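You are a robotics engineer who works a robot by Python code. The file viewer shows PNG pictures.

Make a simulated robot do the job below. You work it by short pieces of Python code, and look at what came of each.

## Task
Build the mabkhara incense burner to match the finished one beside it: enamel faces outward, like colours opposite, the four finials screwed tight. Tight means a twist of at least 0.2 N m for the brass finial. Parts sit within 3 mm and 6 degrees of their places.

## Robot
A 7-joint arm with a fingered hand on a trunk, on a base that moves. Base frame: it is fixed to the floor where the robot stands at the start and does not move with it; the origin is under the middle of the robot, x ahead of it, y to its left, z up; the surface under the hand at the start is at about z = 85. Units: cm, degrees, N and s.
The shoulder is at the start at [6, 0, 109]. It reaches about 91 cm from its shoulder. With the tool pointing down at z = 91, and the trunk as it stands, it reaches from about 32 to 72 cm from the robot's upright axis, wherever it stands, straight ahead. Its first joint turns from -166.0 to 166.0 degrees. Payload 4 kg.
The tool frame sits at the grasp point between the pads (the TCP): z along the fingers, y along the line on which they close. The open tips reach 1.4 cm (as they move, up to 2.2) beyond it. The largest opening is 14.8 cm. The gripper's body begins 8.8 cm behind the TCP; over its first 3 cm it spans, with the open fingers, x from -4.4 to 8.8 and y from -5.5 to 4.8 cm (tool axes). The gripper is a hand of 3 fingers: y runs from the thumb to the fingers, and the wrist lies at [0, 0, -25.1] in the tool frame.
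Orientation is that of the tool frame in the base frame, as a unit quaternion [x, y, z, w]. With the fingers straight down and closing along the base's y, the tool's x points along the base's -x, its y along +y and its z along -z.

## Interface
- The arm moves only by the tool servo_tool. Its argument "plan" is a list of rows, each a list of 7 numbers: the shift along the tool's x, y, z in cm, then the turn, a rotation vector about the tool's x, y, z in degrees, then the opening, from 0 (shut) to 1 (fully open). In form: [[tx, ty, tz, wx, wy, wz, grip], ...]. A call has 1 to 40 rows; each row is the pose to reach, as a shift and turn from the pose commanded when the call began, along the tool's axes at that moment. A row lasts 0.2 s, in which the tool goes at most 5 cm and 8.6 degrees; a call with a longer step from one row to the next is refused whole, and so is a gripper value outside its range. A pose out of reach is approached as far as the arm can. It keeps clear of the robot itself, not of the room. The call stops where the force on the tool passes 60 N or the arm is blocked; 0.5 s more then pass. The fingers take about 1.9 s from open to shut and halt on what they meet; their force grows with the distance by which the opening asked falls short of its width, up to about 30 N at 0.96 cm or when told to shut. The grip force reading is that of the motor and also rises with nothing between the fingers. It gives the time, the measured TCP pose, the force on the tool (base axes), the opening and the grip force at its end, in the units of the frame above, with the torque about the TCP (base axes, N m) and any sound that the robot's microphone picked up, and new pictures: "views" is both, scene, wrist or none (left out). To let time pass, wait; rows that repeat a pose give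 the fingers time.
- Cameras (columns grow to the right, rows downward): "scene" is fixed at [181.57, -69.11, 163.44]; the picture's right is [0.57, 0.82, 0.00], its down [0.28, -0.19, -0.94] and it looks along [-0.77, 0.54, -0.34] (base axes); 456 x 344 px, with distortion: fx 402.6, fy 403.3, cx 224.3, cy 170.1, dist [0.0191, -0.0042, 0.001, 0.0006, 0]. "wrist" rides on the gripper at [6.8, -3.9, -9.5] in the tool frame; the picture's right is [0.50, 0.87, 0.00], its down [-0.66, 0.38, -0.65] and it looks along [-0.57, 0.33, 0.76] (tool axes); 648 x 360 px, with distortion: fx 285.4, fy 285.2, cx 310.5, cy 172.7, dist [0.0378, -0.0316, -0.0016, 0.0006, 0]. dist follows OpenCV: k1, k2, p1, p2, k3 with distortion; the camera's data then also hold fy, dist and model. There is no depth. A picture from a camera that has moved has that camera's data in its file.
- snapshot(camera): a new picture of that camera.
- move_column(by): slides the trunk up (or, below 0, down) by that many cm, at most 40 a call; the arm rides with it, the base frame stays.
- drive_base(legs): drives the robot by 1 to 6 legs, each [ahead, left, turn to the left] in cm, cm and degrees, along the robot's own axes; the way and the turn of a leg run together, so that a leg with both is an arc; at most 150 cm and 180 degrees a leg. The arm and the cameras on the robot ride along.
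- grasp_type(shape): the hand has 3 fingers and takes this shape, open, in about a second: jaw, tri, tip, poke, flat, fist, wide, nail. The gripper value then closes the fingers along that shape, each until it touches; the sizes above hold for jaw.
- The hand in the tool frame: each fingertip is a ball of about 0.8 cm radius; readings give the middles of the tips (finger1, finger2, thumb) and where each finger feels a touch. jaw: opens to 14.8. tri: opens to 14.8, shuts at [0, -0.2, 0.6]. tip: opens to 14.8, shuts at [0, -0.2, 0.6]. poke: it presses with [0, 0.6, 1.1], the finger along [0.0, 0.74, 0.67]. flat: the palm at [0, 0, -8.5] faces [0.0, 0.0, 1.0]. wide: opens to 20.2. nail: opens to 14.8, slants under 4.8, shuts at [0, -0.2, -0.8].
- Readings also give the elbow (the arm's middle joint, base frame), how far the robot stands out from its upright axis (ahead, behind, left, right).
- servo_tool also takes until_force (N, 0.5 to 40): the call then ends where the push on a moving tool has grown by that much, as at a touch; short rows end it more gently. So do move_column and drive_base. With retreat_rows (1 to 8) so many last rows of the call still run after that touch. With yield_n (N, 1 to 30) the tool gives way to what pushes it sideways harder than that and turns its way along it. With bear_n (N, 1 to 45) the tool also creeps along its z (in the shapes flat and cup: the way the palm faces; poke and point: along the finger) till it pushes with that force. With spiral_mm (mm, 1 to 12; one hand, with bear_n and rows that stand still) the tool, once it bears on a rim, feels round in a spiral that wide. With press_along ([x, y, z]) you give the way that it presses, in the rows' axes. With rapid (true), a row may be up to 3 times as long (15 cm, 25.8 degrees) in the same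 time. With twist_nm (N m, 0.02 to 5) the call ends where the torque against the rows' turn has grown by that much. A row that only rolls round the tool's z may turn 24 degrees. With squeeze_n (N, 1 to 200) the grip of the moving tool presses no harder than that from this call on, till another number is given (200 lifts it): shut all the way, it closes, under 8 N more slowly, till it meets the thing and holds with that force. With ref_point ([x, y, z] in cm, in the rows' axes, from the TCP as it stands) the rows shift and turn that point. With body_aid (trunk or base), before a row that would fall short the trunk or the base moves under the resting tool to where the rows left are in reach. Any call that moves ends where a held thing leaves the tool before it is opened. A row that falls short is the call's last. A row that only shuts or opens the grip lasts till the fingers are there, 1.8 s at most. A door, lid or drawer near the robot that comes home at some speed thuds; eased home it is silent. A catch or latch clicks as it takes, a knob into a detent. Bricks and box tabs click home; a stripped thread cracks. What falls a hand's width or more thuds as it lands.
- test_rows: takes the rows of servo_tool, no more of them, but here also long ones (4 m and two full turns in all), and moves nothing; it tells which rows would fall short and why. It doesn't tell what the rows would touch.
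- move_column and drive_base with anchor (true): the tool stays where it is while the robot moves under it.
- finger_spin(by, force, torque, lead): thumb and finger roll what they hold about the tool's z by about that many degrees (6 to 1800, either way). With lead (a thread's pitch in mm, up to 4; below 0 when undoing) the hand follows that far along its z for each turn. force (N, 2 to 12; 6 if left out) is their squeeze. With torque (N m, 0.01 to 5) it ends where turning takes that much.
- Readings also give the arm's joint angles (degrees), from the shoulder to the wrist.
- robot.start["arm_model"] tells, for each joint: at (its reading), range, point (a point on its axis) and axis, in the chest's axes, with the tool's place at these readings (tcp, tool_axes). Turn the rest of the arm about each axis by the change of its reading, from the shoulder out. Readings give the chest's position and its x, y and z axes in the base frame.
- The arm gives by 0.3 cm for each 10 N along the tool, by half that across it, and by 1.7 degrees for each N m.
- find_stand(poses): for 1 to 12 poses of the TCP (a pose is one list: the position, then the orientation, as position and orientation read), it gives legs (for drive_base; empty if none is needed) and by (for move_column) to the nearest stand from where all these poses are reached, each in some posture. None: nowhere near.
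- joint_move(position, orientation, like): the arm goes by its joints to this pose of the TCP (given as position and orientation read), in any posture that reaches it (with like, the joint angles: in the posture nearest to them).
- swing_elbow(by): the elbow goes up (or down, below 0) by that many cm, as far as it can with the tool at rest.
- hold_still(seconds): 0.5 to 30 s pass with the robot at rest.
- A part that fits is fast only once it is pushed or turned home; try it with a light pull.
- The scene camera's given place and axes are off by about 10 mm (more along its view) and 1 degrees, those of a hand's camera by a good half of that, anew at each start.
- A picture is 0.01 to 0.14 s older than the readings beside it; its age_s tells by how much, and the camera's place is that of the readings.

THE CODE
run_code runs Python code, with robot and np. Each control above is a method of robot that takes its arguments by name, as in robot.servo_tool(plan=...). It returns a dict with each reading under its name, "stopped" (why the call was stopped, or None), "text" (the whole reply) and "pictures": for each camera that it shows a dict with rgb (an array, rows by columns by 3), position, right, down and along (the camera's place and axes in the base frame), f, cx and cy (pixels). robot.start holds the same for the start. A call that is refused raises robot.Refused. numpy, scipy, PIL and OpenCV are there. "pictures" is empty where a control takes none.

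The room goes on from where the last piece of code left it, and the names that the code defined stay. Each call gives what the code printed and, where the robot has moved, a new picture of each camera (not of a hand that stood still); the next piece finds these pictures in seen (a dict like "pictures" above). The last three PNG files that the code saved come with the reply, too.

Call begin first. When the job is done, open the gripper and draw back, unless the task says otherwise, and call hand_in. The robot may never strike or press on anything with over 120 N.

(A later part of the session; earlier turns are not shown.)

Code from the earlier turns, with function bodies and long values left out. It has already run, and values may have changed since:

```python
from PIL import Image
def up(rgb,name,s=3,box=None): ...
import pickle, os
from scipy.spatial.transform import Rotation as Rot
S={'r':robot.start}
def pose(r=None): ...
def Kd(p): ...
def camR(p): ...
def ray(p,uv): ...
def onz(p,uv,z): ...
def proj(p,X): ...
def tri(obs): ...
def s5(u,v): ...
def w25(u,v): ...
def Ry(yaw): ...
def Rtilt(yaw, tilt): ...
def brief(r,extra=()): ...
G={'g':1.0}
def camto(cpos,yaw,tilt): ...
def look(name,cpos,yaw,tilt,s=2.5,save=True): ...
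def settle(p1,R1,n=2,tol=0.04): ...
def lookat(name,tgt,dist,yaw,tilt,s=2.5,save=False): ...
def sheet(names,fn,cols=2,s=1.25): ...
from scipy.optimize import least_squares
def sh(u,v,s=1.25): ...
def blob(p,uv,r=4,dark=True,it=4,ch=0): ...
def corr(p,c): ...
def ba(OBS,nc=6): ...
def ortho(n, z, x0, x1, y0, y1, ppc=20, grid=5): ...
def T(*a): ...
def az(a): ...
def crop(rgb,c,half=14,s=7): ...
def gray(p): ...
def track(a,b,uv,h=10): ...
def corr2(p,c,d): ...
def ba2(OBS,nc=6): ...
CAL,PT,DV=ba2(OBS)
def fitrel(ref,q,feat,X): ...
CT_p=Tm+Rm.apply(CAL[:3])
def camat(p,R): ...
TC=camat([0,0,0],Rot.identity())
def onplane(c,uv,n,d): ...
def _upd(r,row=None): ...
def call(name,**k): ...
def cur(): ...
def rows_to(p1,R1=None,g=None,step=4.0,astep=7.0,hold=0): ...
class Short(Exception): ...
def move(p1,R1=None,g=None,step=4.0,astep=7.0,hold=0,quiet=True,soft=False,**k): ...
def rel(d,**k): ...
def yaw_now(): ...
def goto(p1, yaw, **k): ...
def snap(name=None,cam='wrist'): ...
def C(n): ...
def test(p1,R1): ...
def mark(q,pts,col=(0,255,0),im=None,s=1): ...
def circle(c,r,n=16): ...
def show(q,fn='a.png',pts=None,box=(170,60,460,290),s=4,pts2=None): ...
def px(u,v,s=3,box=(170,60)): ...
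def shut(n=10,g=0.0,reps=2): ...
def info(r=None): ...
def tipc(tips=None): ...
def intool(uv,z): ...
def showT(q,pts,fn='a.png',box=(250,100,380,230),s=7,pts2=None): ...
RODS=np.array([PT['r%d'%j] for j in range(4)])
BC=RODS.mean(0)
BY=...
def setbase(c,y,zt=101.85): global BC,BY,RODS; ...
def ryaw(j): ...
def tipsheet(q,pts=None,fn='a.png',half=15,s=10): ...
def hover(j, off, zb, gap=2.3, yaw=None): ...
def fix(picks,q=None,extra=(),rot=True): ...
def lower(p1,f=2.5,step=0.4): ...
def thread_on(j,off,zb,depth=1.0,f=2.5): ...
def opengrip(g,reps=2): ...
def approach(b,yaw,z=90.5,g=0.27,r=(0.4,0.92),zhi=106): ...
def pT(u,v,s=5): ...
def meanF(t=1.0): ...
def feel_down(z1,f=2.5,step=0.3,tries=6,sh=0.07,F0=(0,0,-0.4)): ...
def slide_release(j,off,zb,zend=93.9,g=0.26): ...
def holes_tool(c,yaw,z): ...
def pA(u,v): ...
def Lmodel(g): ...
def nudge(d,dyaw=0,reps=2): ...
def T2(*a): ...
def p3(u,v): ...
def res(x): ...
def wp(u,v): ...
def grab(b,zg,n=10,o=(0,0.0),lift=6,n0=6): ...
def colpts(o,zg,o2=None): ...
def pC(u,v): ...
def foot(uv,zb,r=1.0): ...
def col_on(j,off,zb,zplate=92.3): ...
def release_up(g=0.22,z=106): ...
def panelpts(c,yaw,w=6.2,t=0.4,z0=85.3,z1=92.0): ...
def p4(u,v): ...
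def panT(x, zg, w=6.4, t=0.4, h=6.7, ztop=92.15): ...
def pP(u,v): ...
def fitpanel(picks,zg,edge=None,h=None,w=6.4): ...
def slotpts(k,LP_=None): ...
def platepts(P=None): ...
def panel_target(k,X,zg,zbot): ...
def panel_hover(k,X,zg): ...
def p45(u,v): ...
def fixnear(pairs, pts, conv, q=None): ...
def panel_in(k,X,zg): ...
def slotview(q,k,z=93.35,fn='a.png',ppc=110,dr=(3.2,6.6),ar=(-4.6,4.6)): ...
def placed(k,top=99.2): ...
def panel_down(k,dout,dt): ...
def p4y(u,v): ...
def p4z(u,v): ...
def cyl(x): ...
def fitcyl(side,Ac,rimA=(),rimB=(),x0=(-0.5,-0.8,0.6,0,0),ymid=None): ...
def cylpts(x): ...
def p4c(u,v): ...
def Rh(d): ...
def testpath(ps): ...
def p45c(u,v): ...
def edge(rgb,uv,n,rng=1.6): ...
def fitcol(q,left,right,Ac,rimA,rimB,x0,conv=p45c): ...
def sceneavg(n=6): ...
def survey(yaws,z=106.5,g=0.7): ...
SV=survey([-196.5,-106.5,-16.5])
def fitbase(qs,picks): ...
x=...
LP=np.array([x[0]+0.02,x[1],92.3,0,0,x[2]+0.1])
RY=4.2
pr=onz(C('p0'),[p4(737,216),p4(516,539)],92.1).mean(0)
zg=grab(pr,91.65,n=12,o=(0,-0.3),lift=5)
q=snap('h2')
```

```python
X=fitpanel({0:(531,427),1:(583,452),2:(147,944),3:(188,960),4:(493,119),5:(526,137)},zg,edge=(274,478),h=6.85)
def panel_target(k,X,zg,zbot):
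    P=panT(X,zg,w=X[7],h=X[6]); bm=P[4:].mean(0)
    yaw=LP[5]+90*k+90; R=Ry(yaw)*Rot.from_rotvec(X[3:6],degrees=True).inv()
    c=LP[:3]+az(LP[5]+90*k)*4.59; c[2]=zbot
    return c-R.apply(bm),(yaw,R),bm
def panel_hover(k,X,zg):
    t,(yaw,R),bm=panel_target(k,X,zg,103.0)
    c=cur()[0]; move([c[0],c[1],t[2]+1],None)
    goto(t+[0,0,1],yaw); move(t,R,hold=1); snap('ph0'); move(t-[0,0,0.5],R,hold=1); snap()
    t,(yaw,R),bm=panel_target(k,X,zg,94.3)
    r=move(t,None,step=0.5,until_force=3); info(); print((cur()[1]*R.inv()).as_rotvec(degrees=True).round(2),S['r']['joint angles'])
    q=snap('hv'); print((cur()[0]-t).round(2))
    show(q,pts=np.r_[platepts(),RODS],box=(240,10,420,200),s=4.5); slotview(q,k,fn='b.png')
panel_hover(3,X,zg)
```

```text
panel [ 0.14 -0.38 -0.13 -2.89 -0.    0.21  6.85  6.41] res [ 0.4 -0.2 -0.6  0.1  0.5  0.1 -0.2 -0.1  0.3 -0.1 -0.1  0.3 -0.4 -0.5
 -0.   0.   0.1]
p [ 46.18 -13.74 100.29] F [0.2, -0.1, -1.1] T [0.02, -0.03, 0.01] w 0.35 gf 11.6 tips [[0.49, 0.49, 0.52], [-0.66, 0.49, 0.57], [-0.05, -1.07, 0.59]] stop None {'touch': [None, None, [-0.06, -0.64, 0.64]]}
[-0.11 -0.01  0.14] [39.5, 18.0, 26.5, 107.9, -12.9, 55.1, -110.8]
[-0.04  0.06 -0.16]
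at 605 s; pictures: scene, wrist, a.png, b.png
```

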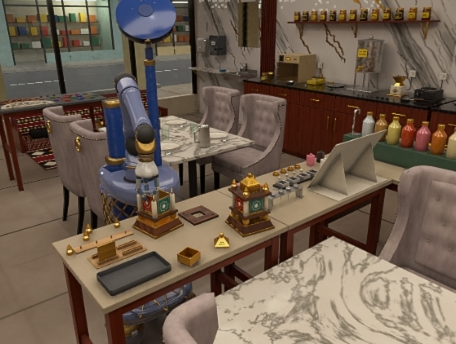

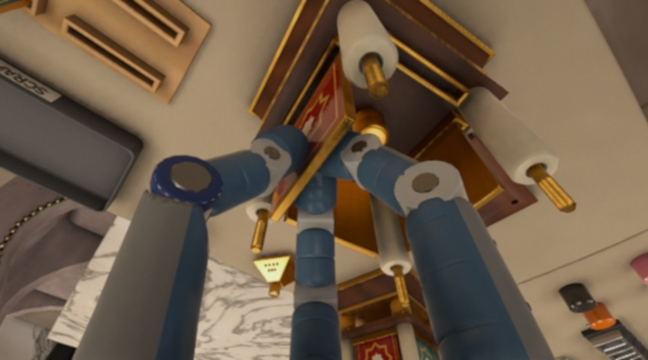

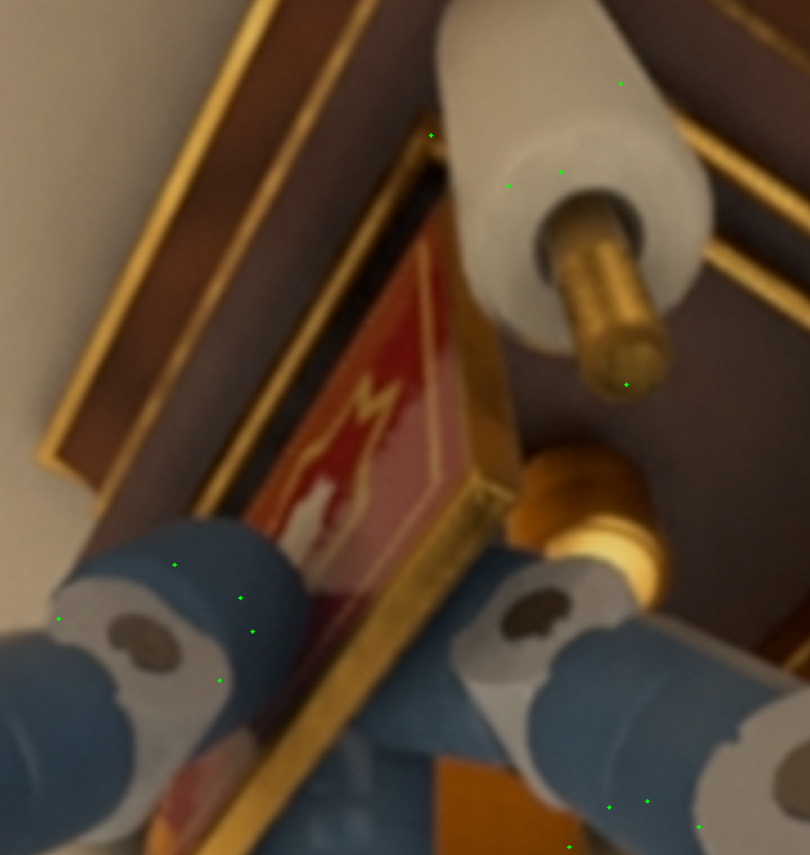

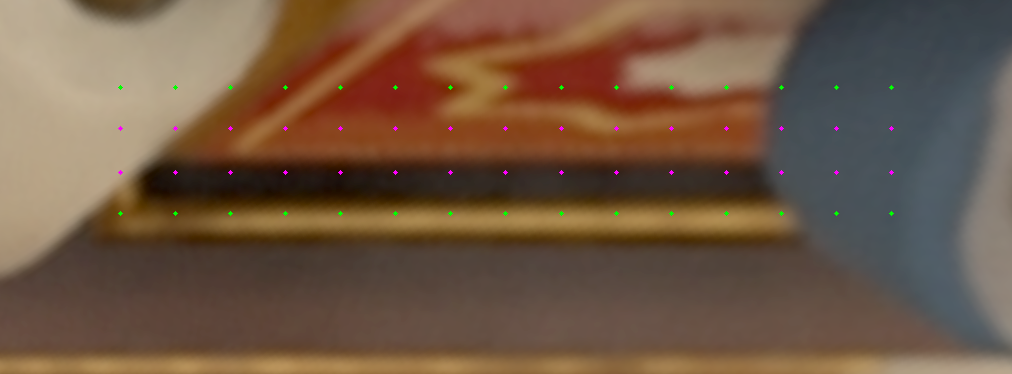

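```python
zb=panel_down(3,0.07,-0.02)
Image.open('a.png').save('b.png')
assert zb<92.65
opengrip(0.2,3); info()
p=cur()[0]; r=move([p[0],p[1],104.5],None,step=1.0,until_force=4,hold=1); assert not r['stopped']
q=snap('pr3'); show(q,'c.png',pts=np.r_[placed(0),placed(1),placed(3)],box=(200,0,520,240),s=3)
pr=np.array([58.38,-35.62,92.1]); RY=4.0
rel([0,0,2]); goto([pr[0],pr[1],106],RY-90,g=0.4); move([pr[0]-1,pr[1],98],Ry(RY-90),hold=2)
q=snap('p0'); show(q,pts=panelpts(pr,RY,w=6.4,z1=92.1),box=(170,20,460,250),s=4)
```

```text
stop z [ 46.24 -13.79  98.49] F [-0.1   0.29  0.5 ]
  stop z [ 46.22 -13.74  98.48] F [-0.04  0.19  1.29]
bottom 92.36118299111678 False
p [ 46.18 -13.75  98.47] F [0.07, -0.1, 0.15] T [-0.01, 0.0, -0.02] w 3.07 gf 0.0 tips [[1.86, 1.15, 0.55], [-2.0, 1.1, 0.63], [-0.01, -2.32, 0.63]] stop None {}
t: 621.0
position: [57.99, -35.01, 105.93]
orientation: [0.668, 0.744, -0.002, -0.001]
contact_force: [0.6, -0.3, -0.1]
torque: [0.01, 0.03, 0.02]
grip_width: 5.99
grip_force: 0.2
shape: tip
fingertips: [[3.36, 1.93, 0.58], [-3.29, 1.92, 0.65], [0.04, -3.71, 0.66]]
joint angles: [35.1, 63.6, 8.9, 14.8, -8.4, 101.8, -39.0]
elbow: [32.63, -17.83, 120.79]
out of reach, approached as far as the arm can: row 15 (row 15: the arm is stretched; short by 0.7 cm and 2.0 degrees)
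joints allow a turn about the tool's z of: [210.0, -130.0]
trunk travel left (down, up): [-52.7, 6.3]
robot x, y, heading: [-0.24, -0.27, 0.2]
stands out: [63.3, 28.5, 30.8, 41.5]
chest position: [0.01, 0.03, 109.15]
chest axes: [[1.0, 0.0, -0.0004], [0.0, 1.0, 0.0002], [0.0004, -0.0002, 1.0]]
Traceback (most recent call last):
  File "code80", line 9, in <module>
    rel([0,0,2]); goto([pr[0],pr[1],106],RY-90,g=0.4); move([pr[0]-1,pr[1],98],Ry(RY-90),hold=2)
                  ~~~~^^^^^^^^^^^^^^^^^^^^^^^^^^^^^^^
  File "code16", line 59, in goto
    for i in range(1,n+1): r=move(p+(np.array(p1,float)-p)*i/n,Ry(y0+c*i/n),**k)
                             ~~~~^^^^^^^^^^^^^^^^^^^^^^^^^^^^^^^^^^^^^^^^^^^^^^^
  File "code16", line 47, in move
    print(r['text']); raise Short('%s err %.2f'%(r['stopped'],e))
                      ^^^^^^^^^^^^^^^^^^^^^^^^^^^^^^^^^^^^^^^^^^^
Short: None err 0.73
at 621 s; pictures: scene, wrist, a.png, b.png, c.png
```

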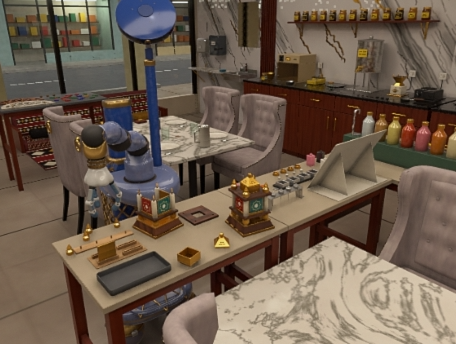

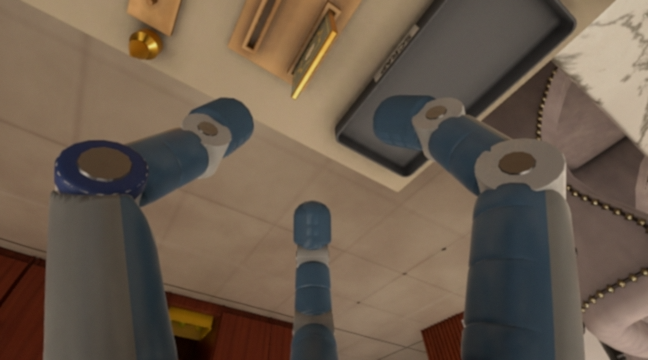

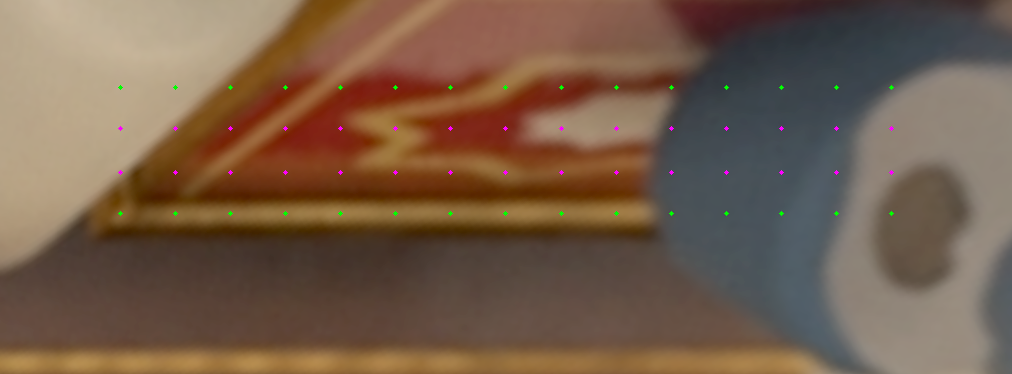

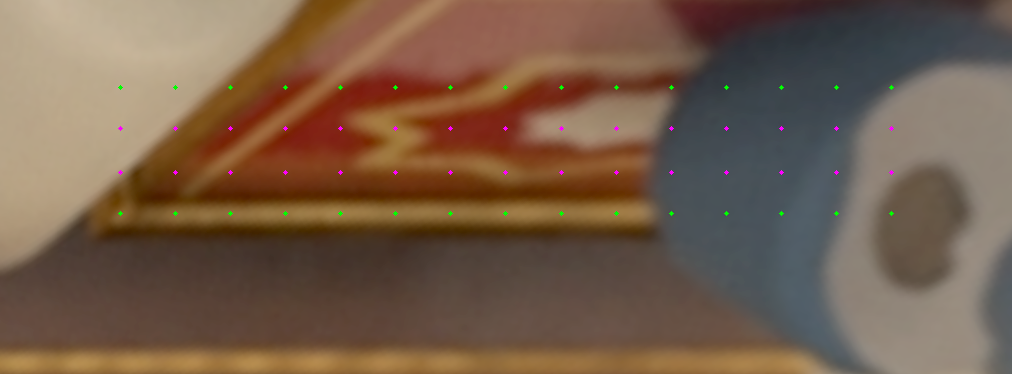

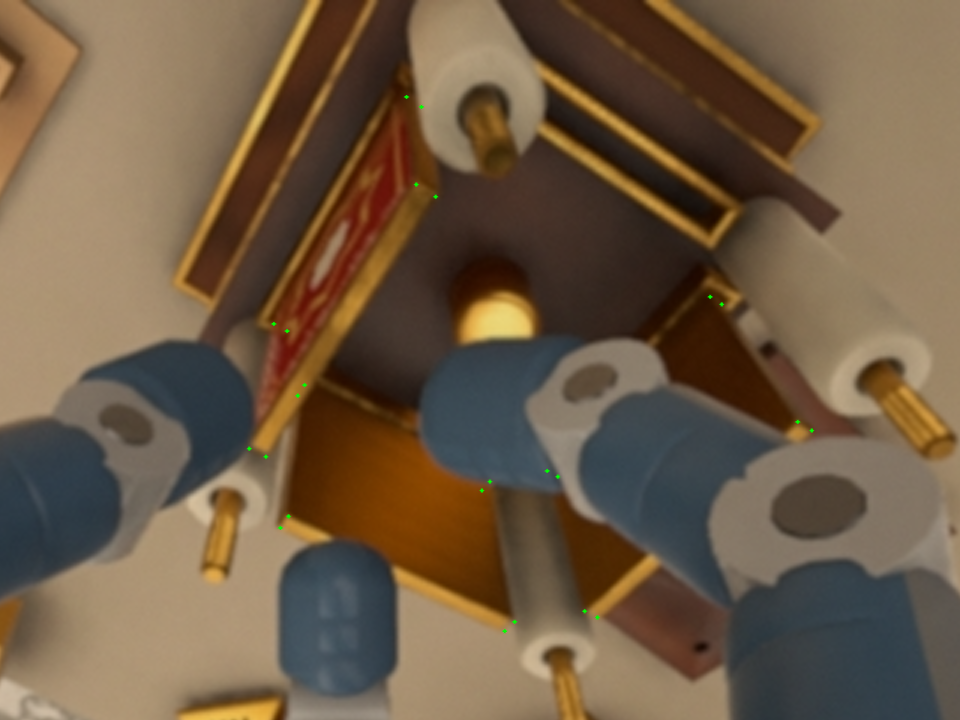

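```python
move([pr[0]-1,pr[1]+0.5,100],Ry(RY-90),soft=True); move([pr[0]-1,pr[1],98],Ry(RY-90),hold=2); print(S['r']['joint angles'])
q=snap('p0'); show(q,pts=panelpts(pr,RY,w=6.4,z1=92.1),box=(240,20,400,180),s=4)
```

```text
[37.1, 56.2, 6.3, 43.4, -5.1, 80.5, -36.9]
at 623 s; pictures: scene, wrist, a.png
```

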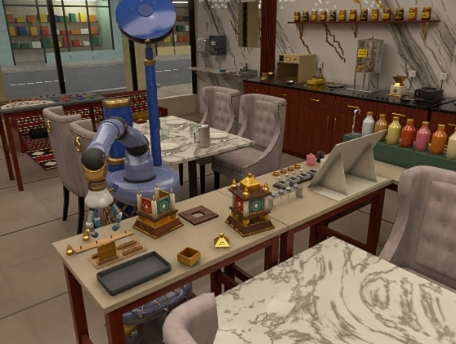

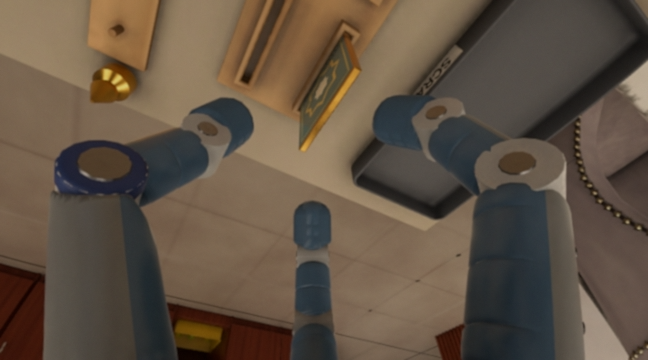

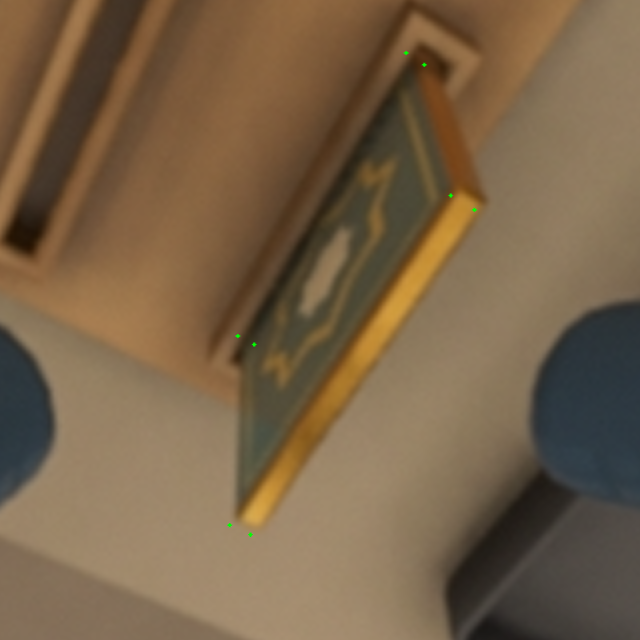

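```python
pr=onz(C('p0'),[px(472,196,4,(240,20)),px(249,523,4,(240,20))],92.15).mean(0); print(pr)
move([pr[0]+0.3,pr[1],95],Ry(RY-90),g=0.27,hold=1); snap()
zg=grab(pr,91.65,n=12,o=(0,-0.36),lift=5)
rel([-4,4,6],hold=2); q=snap('h2')
showT(q,panT([0,-0.3,0,0,0,0],zg,h=6.85),'a.png',box=(240,30,400,240),s=5)
```

```text
[ 58.42014872 -35.4290464   92.15      ]
p [ 58.74 -35.53  91.58] F [-0.17, 0.08, 0.27] T [-0.04, 0.04, -0.01] w 0.47 gf 11.9 tips [[0.63, 0.46, 0.47], [-0.42, 0.34, 0.55], [-0.05, -1.21, 0.62]] stop None {'touch': [None, [-0.2, 0.1, 0.53], [0.05, -0.54, 0.55]]}
p [ 58.85 -35.5   96.64] F [-0.45, 0.41, -0.5] T [-0.03, -0.03, 0.01] w 0.47 gf 12.0 tips [[0.63, 0.46, 0.47], [-0.42, 0.34, 0.55], [-0.01, -1.07, 0.63]] stop None {'touch': [None, [-0.22, 0.21, 0.44], [-0.02, -0.6, 0.68]]}
at 631 s; pictures: scene, wrist, a.png
```

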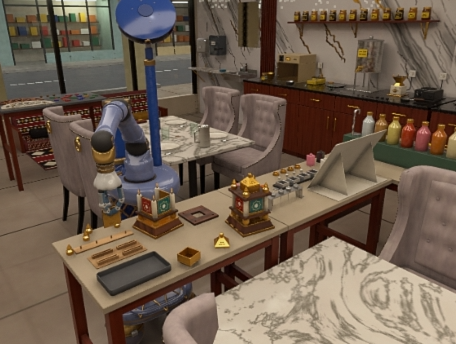

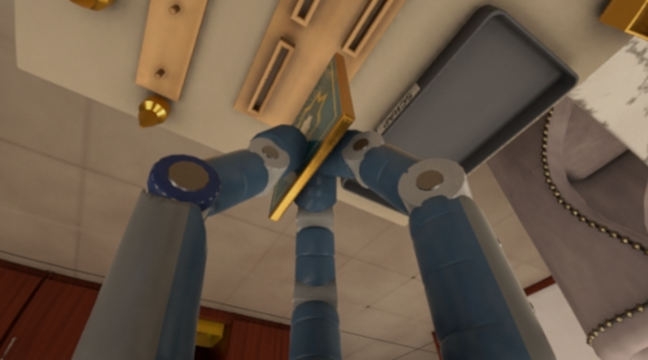

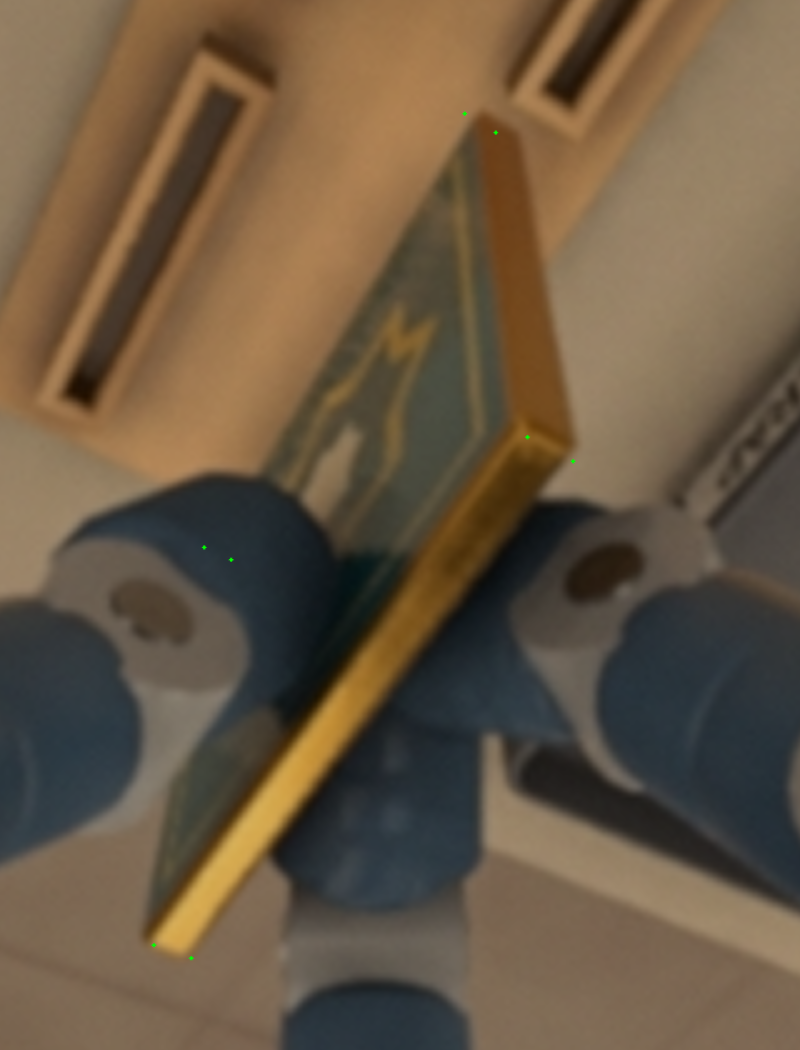

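```python
X=fitpanel({0:(522,420),1:(574,445),2:(145,941),3:(186,957),4:(482,111),5:(514,129)},zg,edge=(265,474),h=6.85)
panel_hover(2,X,zg)
```

```text
panel [ 0.15 -0.43 -0.12 -2.27 -0.03 -0.21  6.85  6.41] res [ 0.4 -0.1 -0.6  0.1  0.4  0.2 -0.2 -0.2  0.2 -0.1  0.   0.2 -0.2 -0.5
 -0.   0.   0.1]
p [ 41.1  -10.77 100.47] F [0.4, 0.6, -0.4] T [-0.01, 0.01, 0.01] w 0.46 gf 12.5 tips [[0.63, 0.46, 0.47], [-0.42, 0.34, 0.55], [-0.01, -1.07, 0.63]] stop None {'touch': [None, None, [0.01, -0.59, 0.61]]}
[ 0.17 -0.05  0.3 ] [26.8, 9.9, 11.4, 116.5, -3.4, 55.8, -27.1]
[-0.   -0.01  0.05]
at 639 s; pictures: scene, wrist, a.png, b.png
```

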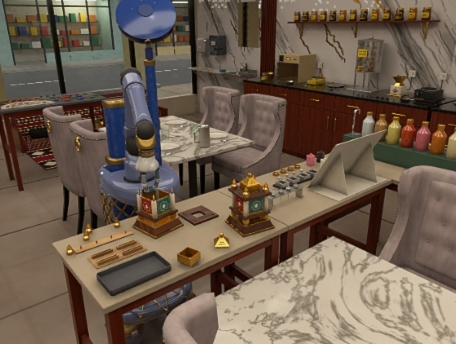

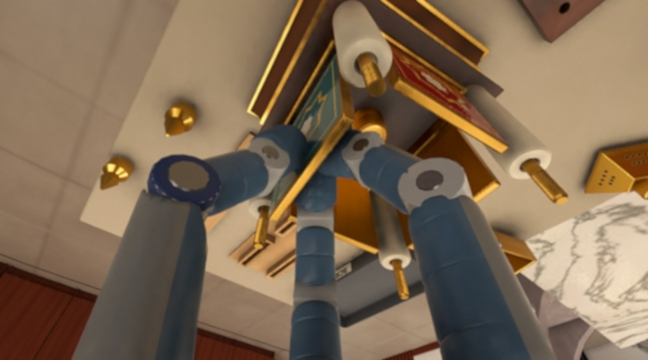

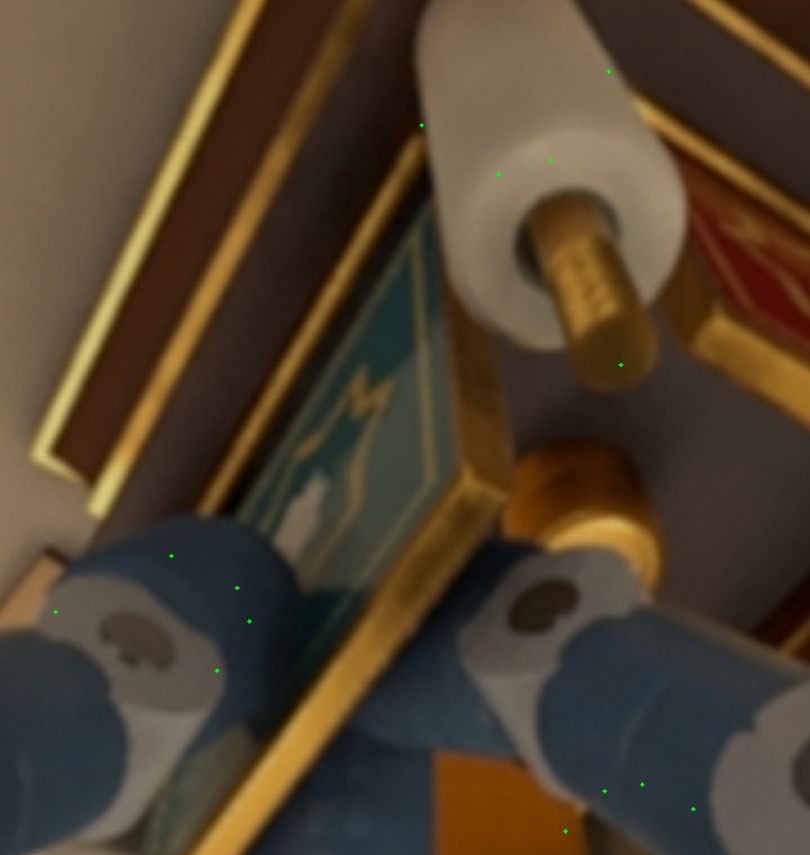

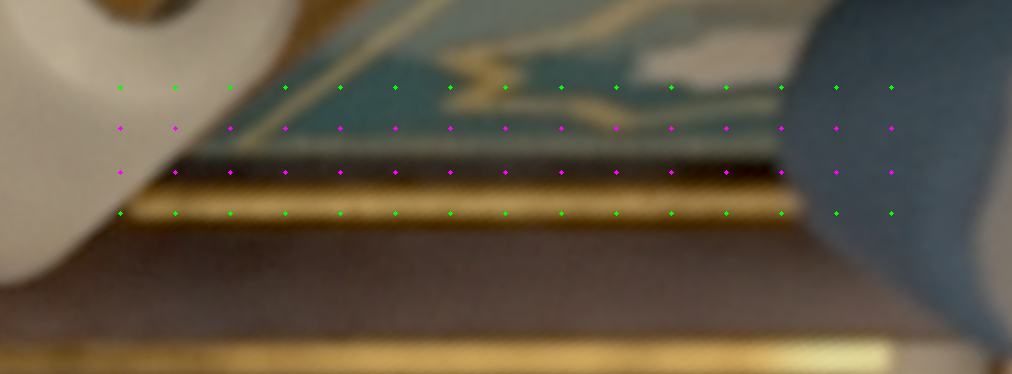

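```python
zb=panel_down(2,-0.04,0.11)
assert zb<92.65
opengrip(0.2,3); info()
p=cur()[0]; r=move([p[0],p[1],105.5],None,step=1.0,until_force=4,hold=1); assert not r['stopped']
R=Rtilt(BY-30,30); cpos=np.r_[BC[:2],121]
move([44,-9.6,110],Ry(BY-30),g=1.0); move(cpos-R.apply(CT_p),R,hold=2)
q=snap('top4'); show(q,'b.png',pts=np.concatenate([placed(k)[:4] for k in range(4)]),box=(200,10,420,230),s=4.5)
```

```text
stop z [ 40.83 -10.75  98.54] F [0.12 0.65 1.65]
  stop z [ 41.01 -10.88  98.37] F [-0.13 -0.01  0.98]
  stop z [ 41.02 -10.88  98.36] F [-0.19 -0.06  2.09]
bottom 92.21089634955388 False
p [ 41.   -10.91  98.37] F [-0.13, 0.12, 0.67] T [0.01, 0.01, 0.03] w 2.9 gf 0.0 tips [[1.96, 1.05, 0.55], [-1.9, 1.12, 0.56], [0.05, -2.33, 0.61]] stop None {}
at 658 s; pictures: scene, wrist, a.png, b.png
```

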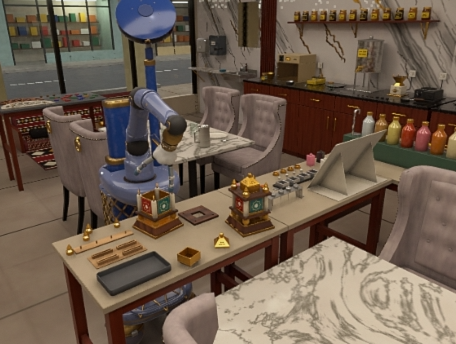

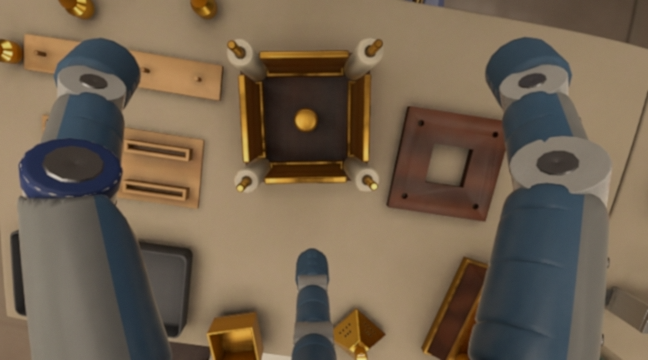

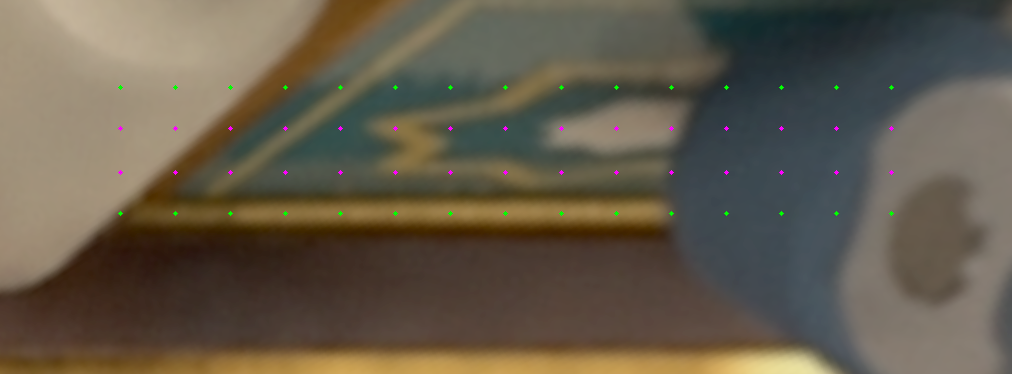

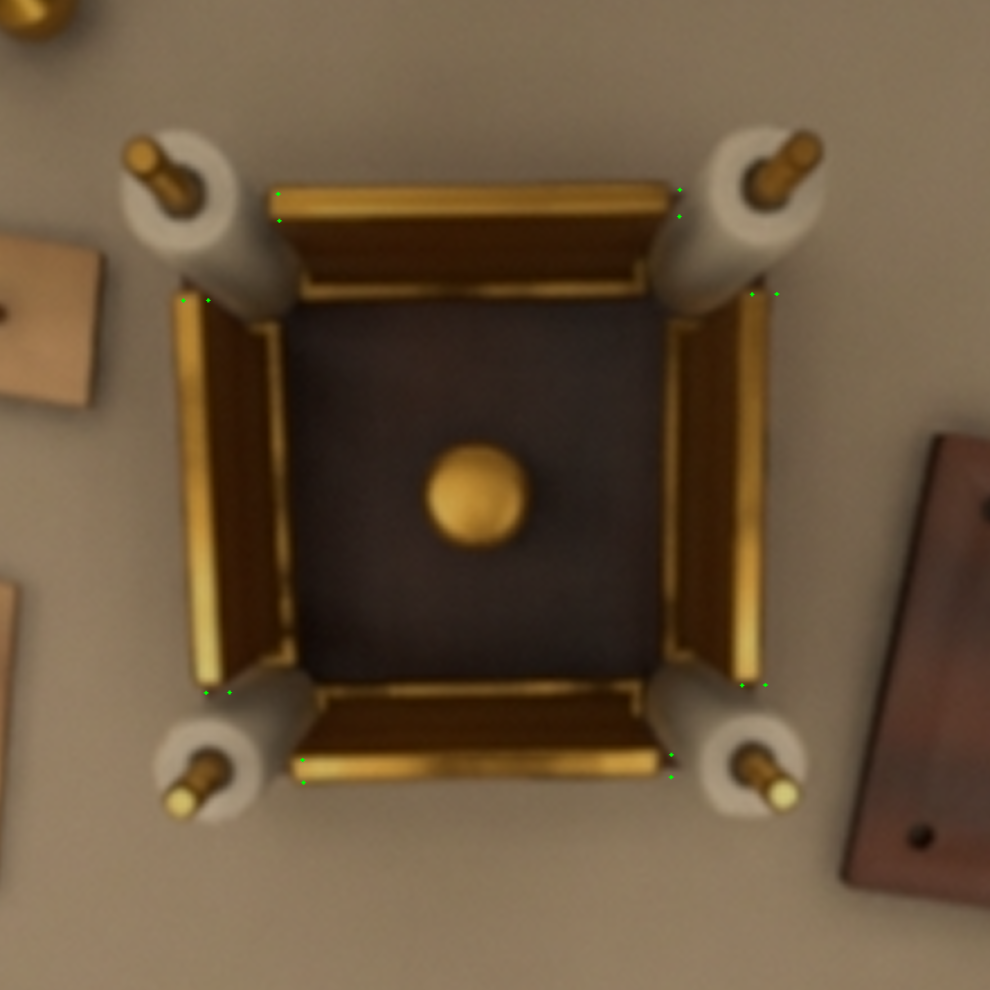

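```python
PC=np.mean([PT['h%d'%j] for j in range(4)],0)
PY=np.degrees(np.angle(sum((complex(*(PT['h%d'%j]-PC)[:2]))*np.exp(-1j*np.radians(a)) for j,a in enumerate([225,135,45,-45])))); print(PC,PY)
move([46,0,111],Ry(-20)); goto([PC[0],PC[1],110],PY-180); print(S['r']['joint angles'])
call('grasp_type',shape='wide')
for g in(0.95,0.88,0.8,0.73,0.65,1.0):
    r=opengrip(g,3); print(g,r['grip_width'],r['fingertips'])
move([PC[0],PC[1]+0.5,106],None,hold=2)
q=snap('P0'); show(q,pts=[PT['h%d'%j] for j in range(4)],box=(0,0,648,360),s=2)
```

```text
[46.58852295  8.77567852 85.97723296] 3.9502644735230077
[-4.1, 10.7, 9.6, 97.3, -1.9, 72.2, 100.0]
0.95 19.24 [[8.82, 5.26, -0.82], [-8.96, 5.19, -0.76], [0.04, -10.36, -0.99]]
0.88 17.86 [[8.42, 4.82, -0.43], [-8.43, 4.77, -0.39], [0.03, -9.71, -0.34]]
0.8 15.74 [[7.68, 4.37, 0.18], [-7.74, 4.36, 0.14], [-0.06, -8.86, 0.17]]
0.73 14.63 [[7.06, 4.12, 0.58], [-6.97, 3.99, 0.62], [-0.03, -8.22, 0.59]]
0.65 13.07 [[6.38, 3.6, 0.56], [-6.22, 3.61, 0.68], [0.0, -7.44, 0.6]]
1.0 19.97 [[9.49, 5.54, -1.25], [-9.24, 5.39, -0.97], [0.03, -10.75, -1.33]]
at 675 s; pictures: scene, wrist, a.png
```

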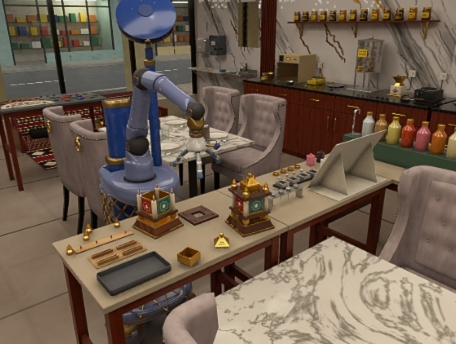

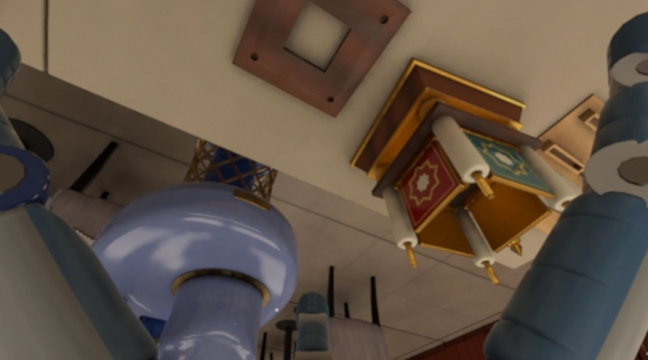

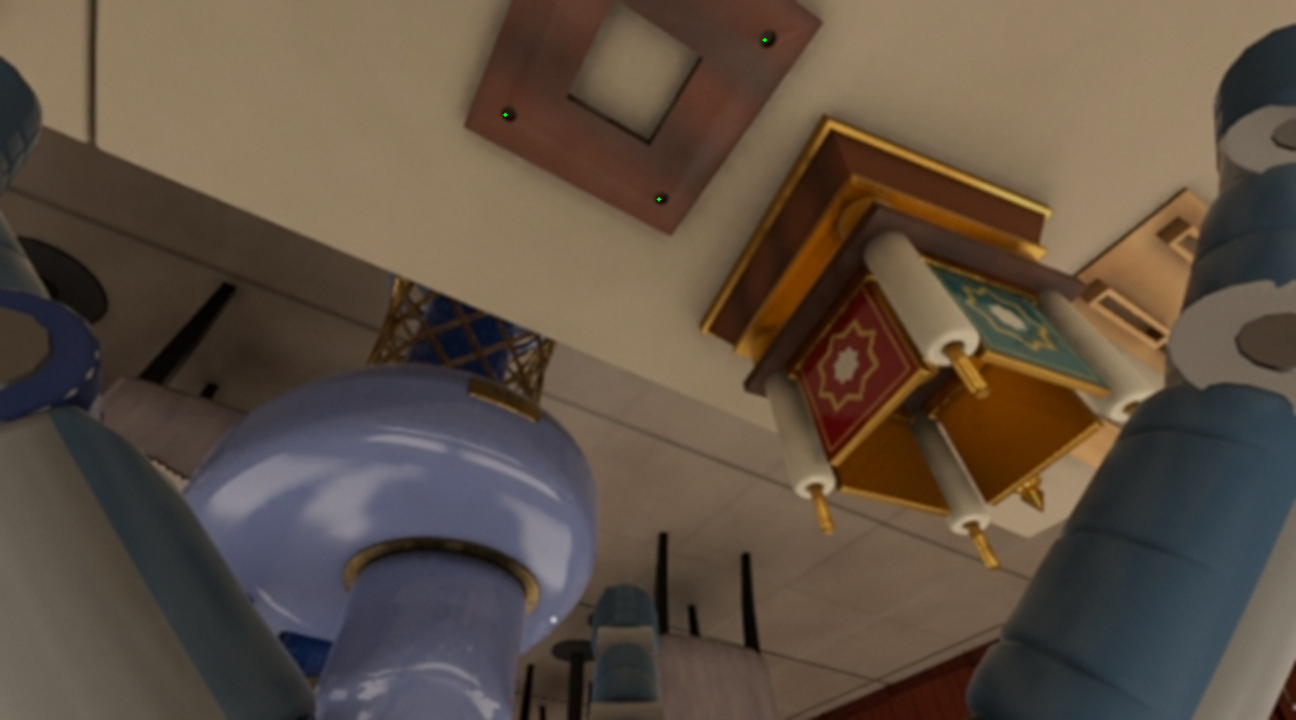

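```python
cs=onz(C('P0'),[px(467,126,2,(0,0)),px(670,235,2,(0,0)),px(822,22,2,(0,0))],85.98); print(np.linalg.norm(cs[0]-cs[1]),np.linalg.norm(cs[1]-cs[2]))
R=Ry(PY-180); t=PC-R.apply([0,-1.08,0]); print(t)
move([t[0],t[1],92],R,g=0.81); move([t[0],t[1],88.5],R,hold=2,step=1); q=snap('P1'); 
move([t[0],t[1],87.3],None,hold=1)
r=move([t[0],t[1],85.3],None,step=0.15,until_force=3); info(); 
q=snap('P2'); show(q,pts=[PT['h%d'%j] for j in range(4)],box=(0,0,648,360),s=2)
```

```text
12.477736785328547 12.655254681600066
[46.6629247   7.69824435 85.97723296]
p [46.95  7.77 85.92] F [-0.6, 0.5, 1.3] T [-0.07, 0.0, -0.05] w 16.44 gf 0.1 tips [[7.75, 4.5, 0.15], [-7.75, 4.49, 0.12], [-0.02, -9.03, 0.08]] stop stopped in row 13: the force on the tool changed by as much as was asked; the commanded pose now lies on the row's line, as far along as the tool got {'touch': [[7.76, 4.49, 0.95], [-7.76, 4.53, 0.85], None]}
at 681 s; pictures: scene, wrist, a.png
```

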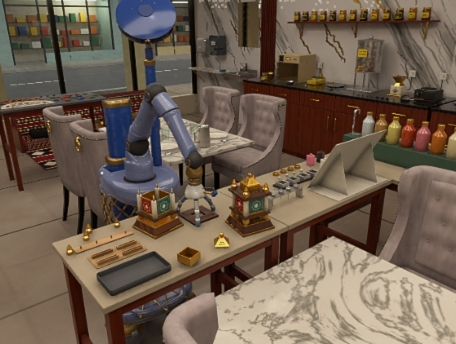

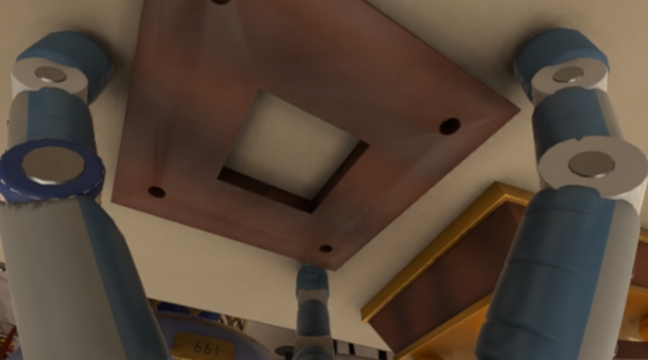

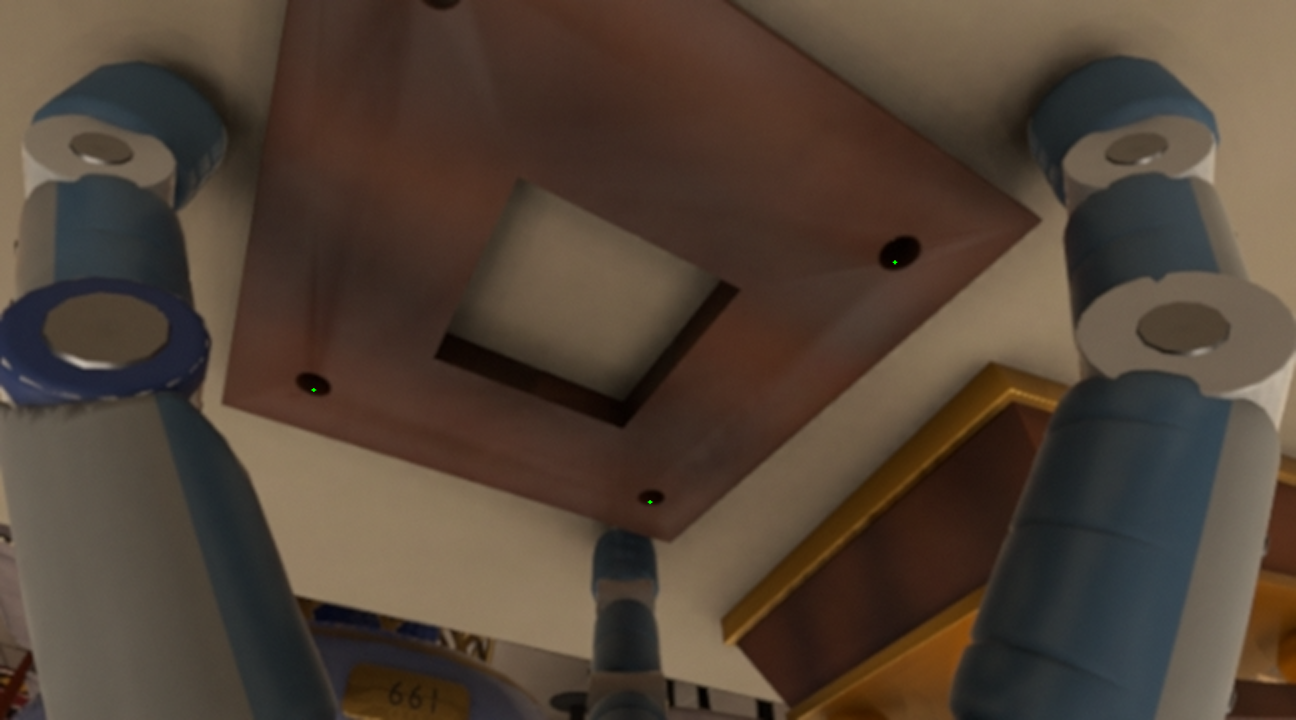

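```python
def p2(u,v): return np.array(px(u,v,2,(0,0)))
def Pmodel(s=6.3,h=2.45):
    sq=np.array([[1,1,0],[-1,1,0],[-1,-1,0],[1,-1,0]],float); return np.r_[sq*4.6,sq*s,sq*h]
def fitP(picks,conv=p2,free=False,x0=(0,-1,0.5,0,0,0),zpri=None):
    idx=list(picks); uv=np.array([conv(*picks[i]) for i in idx])
    def res(x):
        P=Rot.from_rotvec(x[3:6],degrees=True).apply(Pmodel(*(x[6:] if free else PG)))+x[:3]
        return np.r_[((proj(TC,P[idx])-uv)/0.35).ravel(),[] if zpri is None else [(x[2]-zpri)/0.05]]
    s=least_squares(res,list(x0)+([6.3,2.45] if free else [])); cov=np.linalg.inv(s.jac.T@s.jac)
    print('P',s.x.round(2),'sd',np.sqrt(np.diag(cov)).round(2),'rms',s.fun.std().round(2)); return s.x
x=fitP({0:(899,252),1:(651,497),2:(313,384),4:(1042,219),5:(671,542),6:(223,404),8:(739,288),9:(624,427),10:(435,357),11:(521,178)},free=True); PG=x[6:]
print('thickness',intool(p2(622,400),x[2]+0.8),intool(p2(622,400),x[2]+1.0),intool(p2(624,427),x[2]))
```

```text
P [ 0.01 -1.1  -0.03 -0.37 -0.33 -0.41  6.37  2.41] sd [0.01 0.01 0.02 0.11 0.11 0.06 0.01 0.01] rms 0.84
thickness [-2.30812733  1.2652495   0.76818717] [-2.48792827  1.37070225  0.96818717] [-2.41593528  1.37693904 -0.03181283]
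at 681 s; pictures: none, as the robot has not moved
```

```python
r=call('servo_tool',plan=[[0,0,-0.2,0,0,0,0.78],[0,0,-0.36,0,0,0,0.75],[0,0,-0.36,0,0,0,0.75],[0,0,-0.36,0,0,0,0.75]],squeeze_n=6); G['g']=0.75; info()
shut(6,g=0.6,reps=5); info()
shut(14,g=0.6,reps=5); info(); a=snap('P3')
r=rel([0,0,1.0],step=0.2,hold=3); info(); b_=snap('P4')
F=[(450,126),(325,248),(156,192),(312,213)]
print(track(a,b_,F).round(1).tolist())
meanF(4); info(); c_=snap('P5'); print(track(a,c_,F).round(1).tolist())
```

```text
p [46.83  7.74 86.24] F [-0.23, -0.23, 3.3] T [-0.1, 0.01, -0.02] w 14.82 gf 0.5 tips [[7.1, 4.17, 0.6], [-7.24, 4.16, 0.47], [-0.04, -8.23, 0.62]] stop None {'touch': [[6.88, 4.06, 0.9], [-6.99, 4.21, 0.94], [-0.03, -7.96, 1.02]]}
p [46.9   7.75 86.28] F [-0.29, 0.63, 4.66] T [-0.07, -0.04, -0.02] w 14.71 gf 6.3 tips [[6.96, 4.01, 0.68], [-7.05, 3.92, 0.57], [-0.01, -7.91, 0.74]] stop None {'touch': [[6.47, 4.09, 0.57], [-6.64, 4.03, 0.52], [-0.05, -7.42, 0.48]]}
p [46.89  7.75 86.32] F [0.1, 0.56, 6.33] T [0.06, 0.02, -0.02] w 14.52 gf 13.6 tips [[6.83, 3.73, 0.69], [-6.97, 3.9, 0.59], [-0.02, -7.58, 0.73]] stop None {'touch': [[6.38, 3.79, 0.59], [-6.55, 3.88, 0.39], [0.02, -7.33, 0.77]]}
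p [46.85  7.76 87.26] F [-0.19, 0.1, -0.68] T [-0.01, 0.02, -0.03] w 14.49 gf 14.0 tips [[6.79, 3.96, 0.73], [-7.0, 4.06, 0.59], [0.03, -7.51, 0.8]] stop None {'touch': [[6.29, 3.91, 0.44], [-6.47, 4.02, 0.37], [-0.01, -6.88, 0.61]]}
[[3.0999999046325684, 1.899999976158142], [2.5, 0.0], [4.5, -0.10000000149011612], [2.9000000953674316, 0.4000000059604645]]
p [46.8   7.8  87.23] F [0.01, 0.02, -1.03] T [0.02, 0.02, 0.0] w 14.49 gf 14.2 tips [[6.79, 3.96, 0.73], [-7.0, 4.06, 0.59], [0.03, -7.51, 0.8]] stop None {'touch': [[6.31, 3.92, 0.48], [-6.58, 3.98, 0.38], [0.0, -6.83, 0.59]]}
[[3.0, 1.7000000476837158], [2.4000000953674316, -0.10000000149011612], [4.400000095367432, -0.699999988079071], [2.700000047683716, 0.20000000298023224]]
at 691 s; pictures: scene, wrist
```

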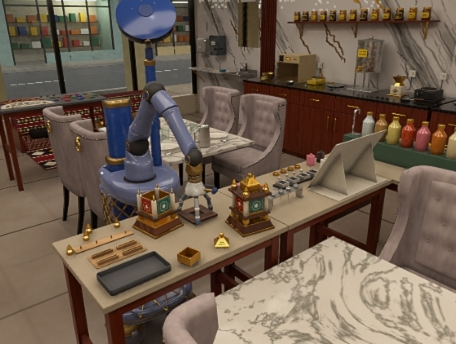

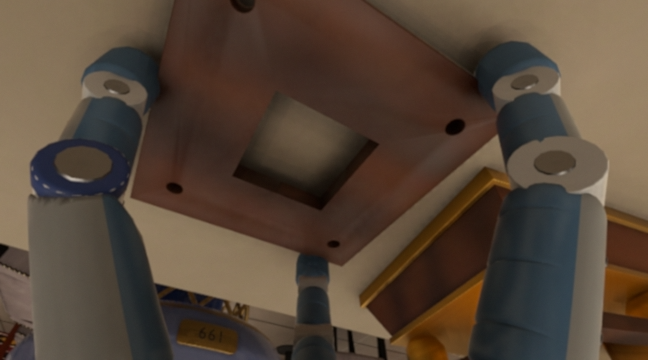

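```python
rel([0,1,4],step=1,hold=2); d_=snap('P6'); print(track(c_,d_,F).round(1).tolist()); info()
rel([0,0,15],step=2); info()
R=Ry(BY-180); t=BC-R.apply([0,-0.7,1.35])
move([t[0],t[1],106.5],R,step=1.5,astep=3,hold=2); info(); q=snap('P7'); print(track(c_,q,F).round(1).tolist())
show(q,pts=RODS,box=(100,0,540,300),s=3)
```

```text
[[0.10000000149011612, 0.10000000149011612], [-0.0, -0.0], [-5.5, 6.800000190734863], [0.20000000298023224, 0.0]]
p [46.73  8.8  91.22] F [-0.17, -0.09, -0.98] T [-0.03, -0.01, 0.0] w 14.49 gf 13.9 tips [[6.79, 3.96, 0.73], [-7.0, 4.06, 0.59], [0.03, -7.51, 0.8]] stop None {'touch': [[6.39, 3.9, 0.46], [-6.54, 4.0, 0.38], [0.0, -6.89, 0.57]]}
p [ 46.67   8.74 106.17] F [-0.7, 0.0, -1.0] T [0.0, -0.02, 0.0] w 14.49 gf 14.0 tips [[6.79, 3.96, 0.73], [-7.0, 4.06, 0.59], [0.03, -7.51, 0.8]] stop None {'touch': [[6.26, 3.89, 0.5], [-6.57, 3.91, 0.4], [-0.06, -6.93, 0.57]]}
p [ 45.35 -10.4  106.47] F [-0.09, 0.0, -0.91] T [0.0, -0.01, -0.04] w 14.49 gf 13.9 tips [[6.79, 3.96, 0.73], [-7.0, 4.06, 0.59], [0.03, -7.51, 0.8]] stop None {'touch': [[6.27, 3.87, 0.54], [-6.49, 4.03, 0.42], [0.04, -6.97, 0.63]]}
[[0.4000000059604645, 0.10000000149011612], [-0.0, -0.4000000059604645], [131.5, 48.400001525878906], [4.599999904632568, 0.800000011920929]]
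at 699 s; pictures: scene, wrist, a.png
```

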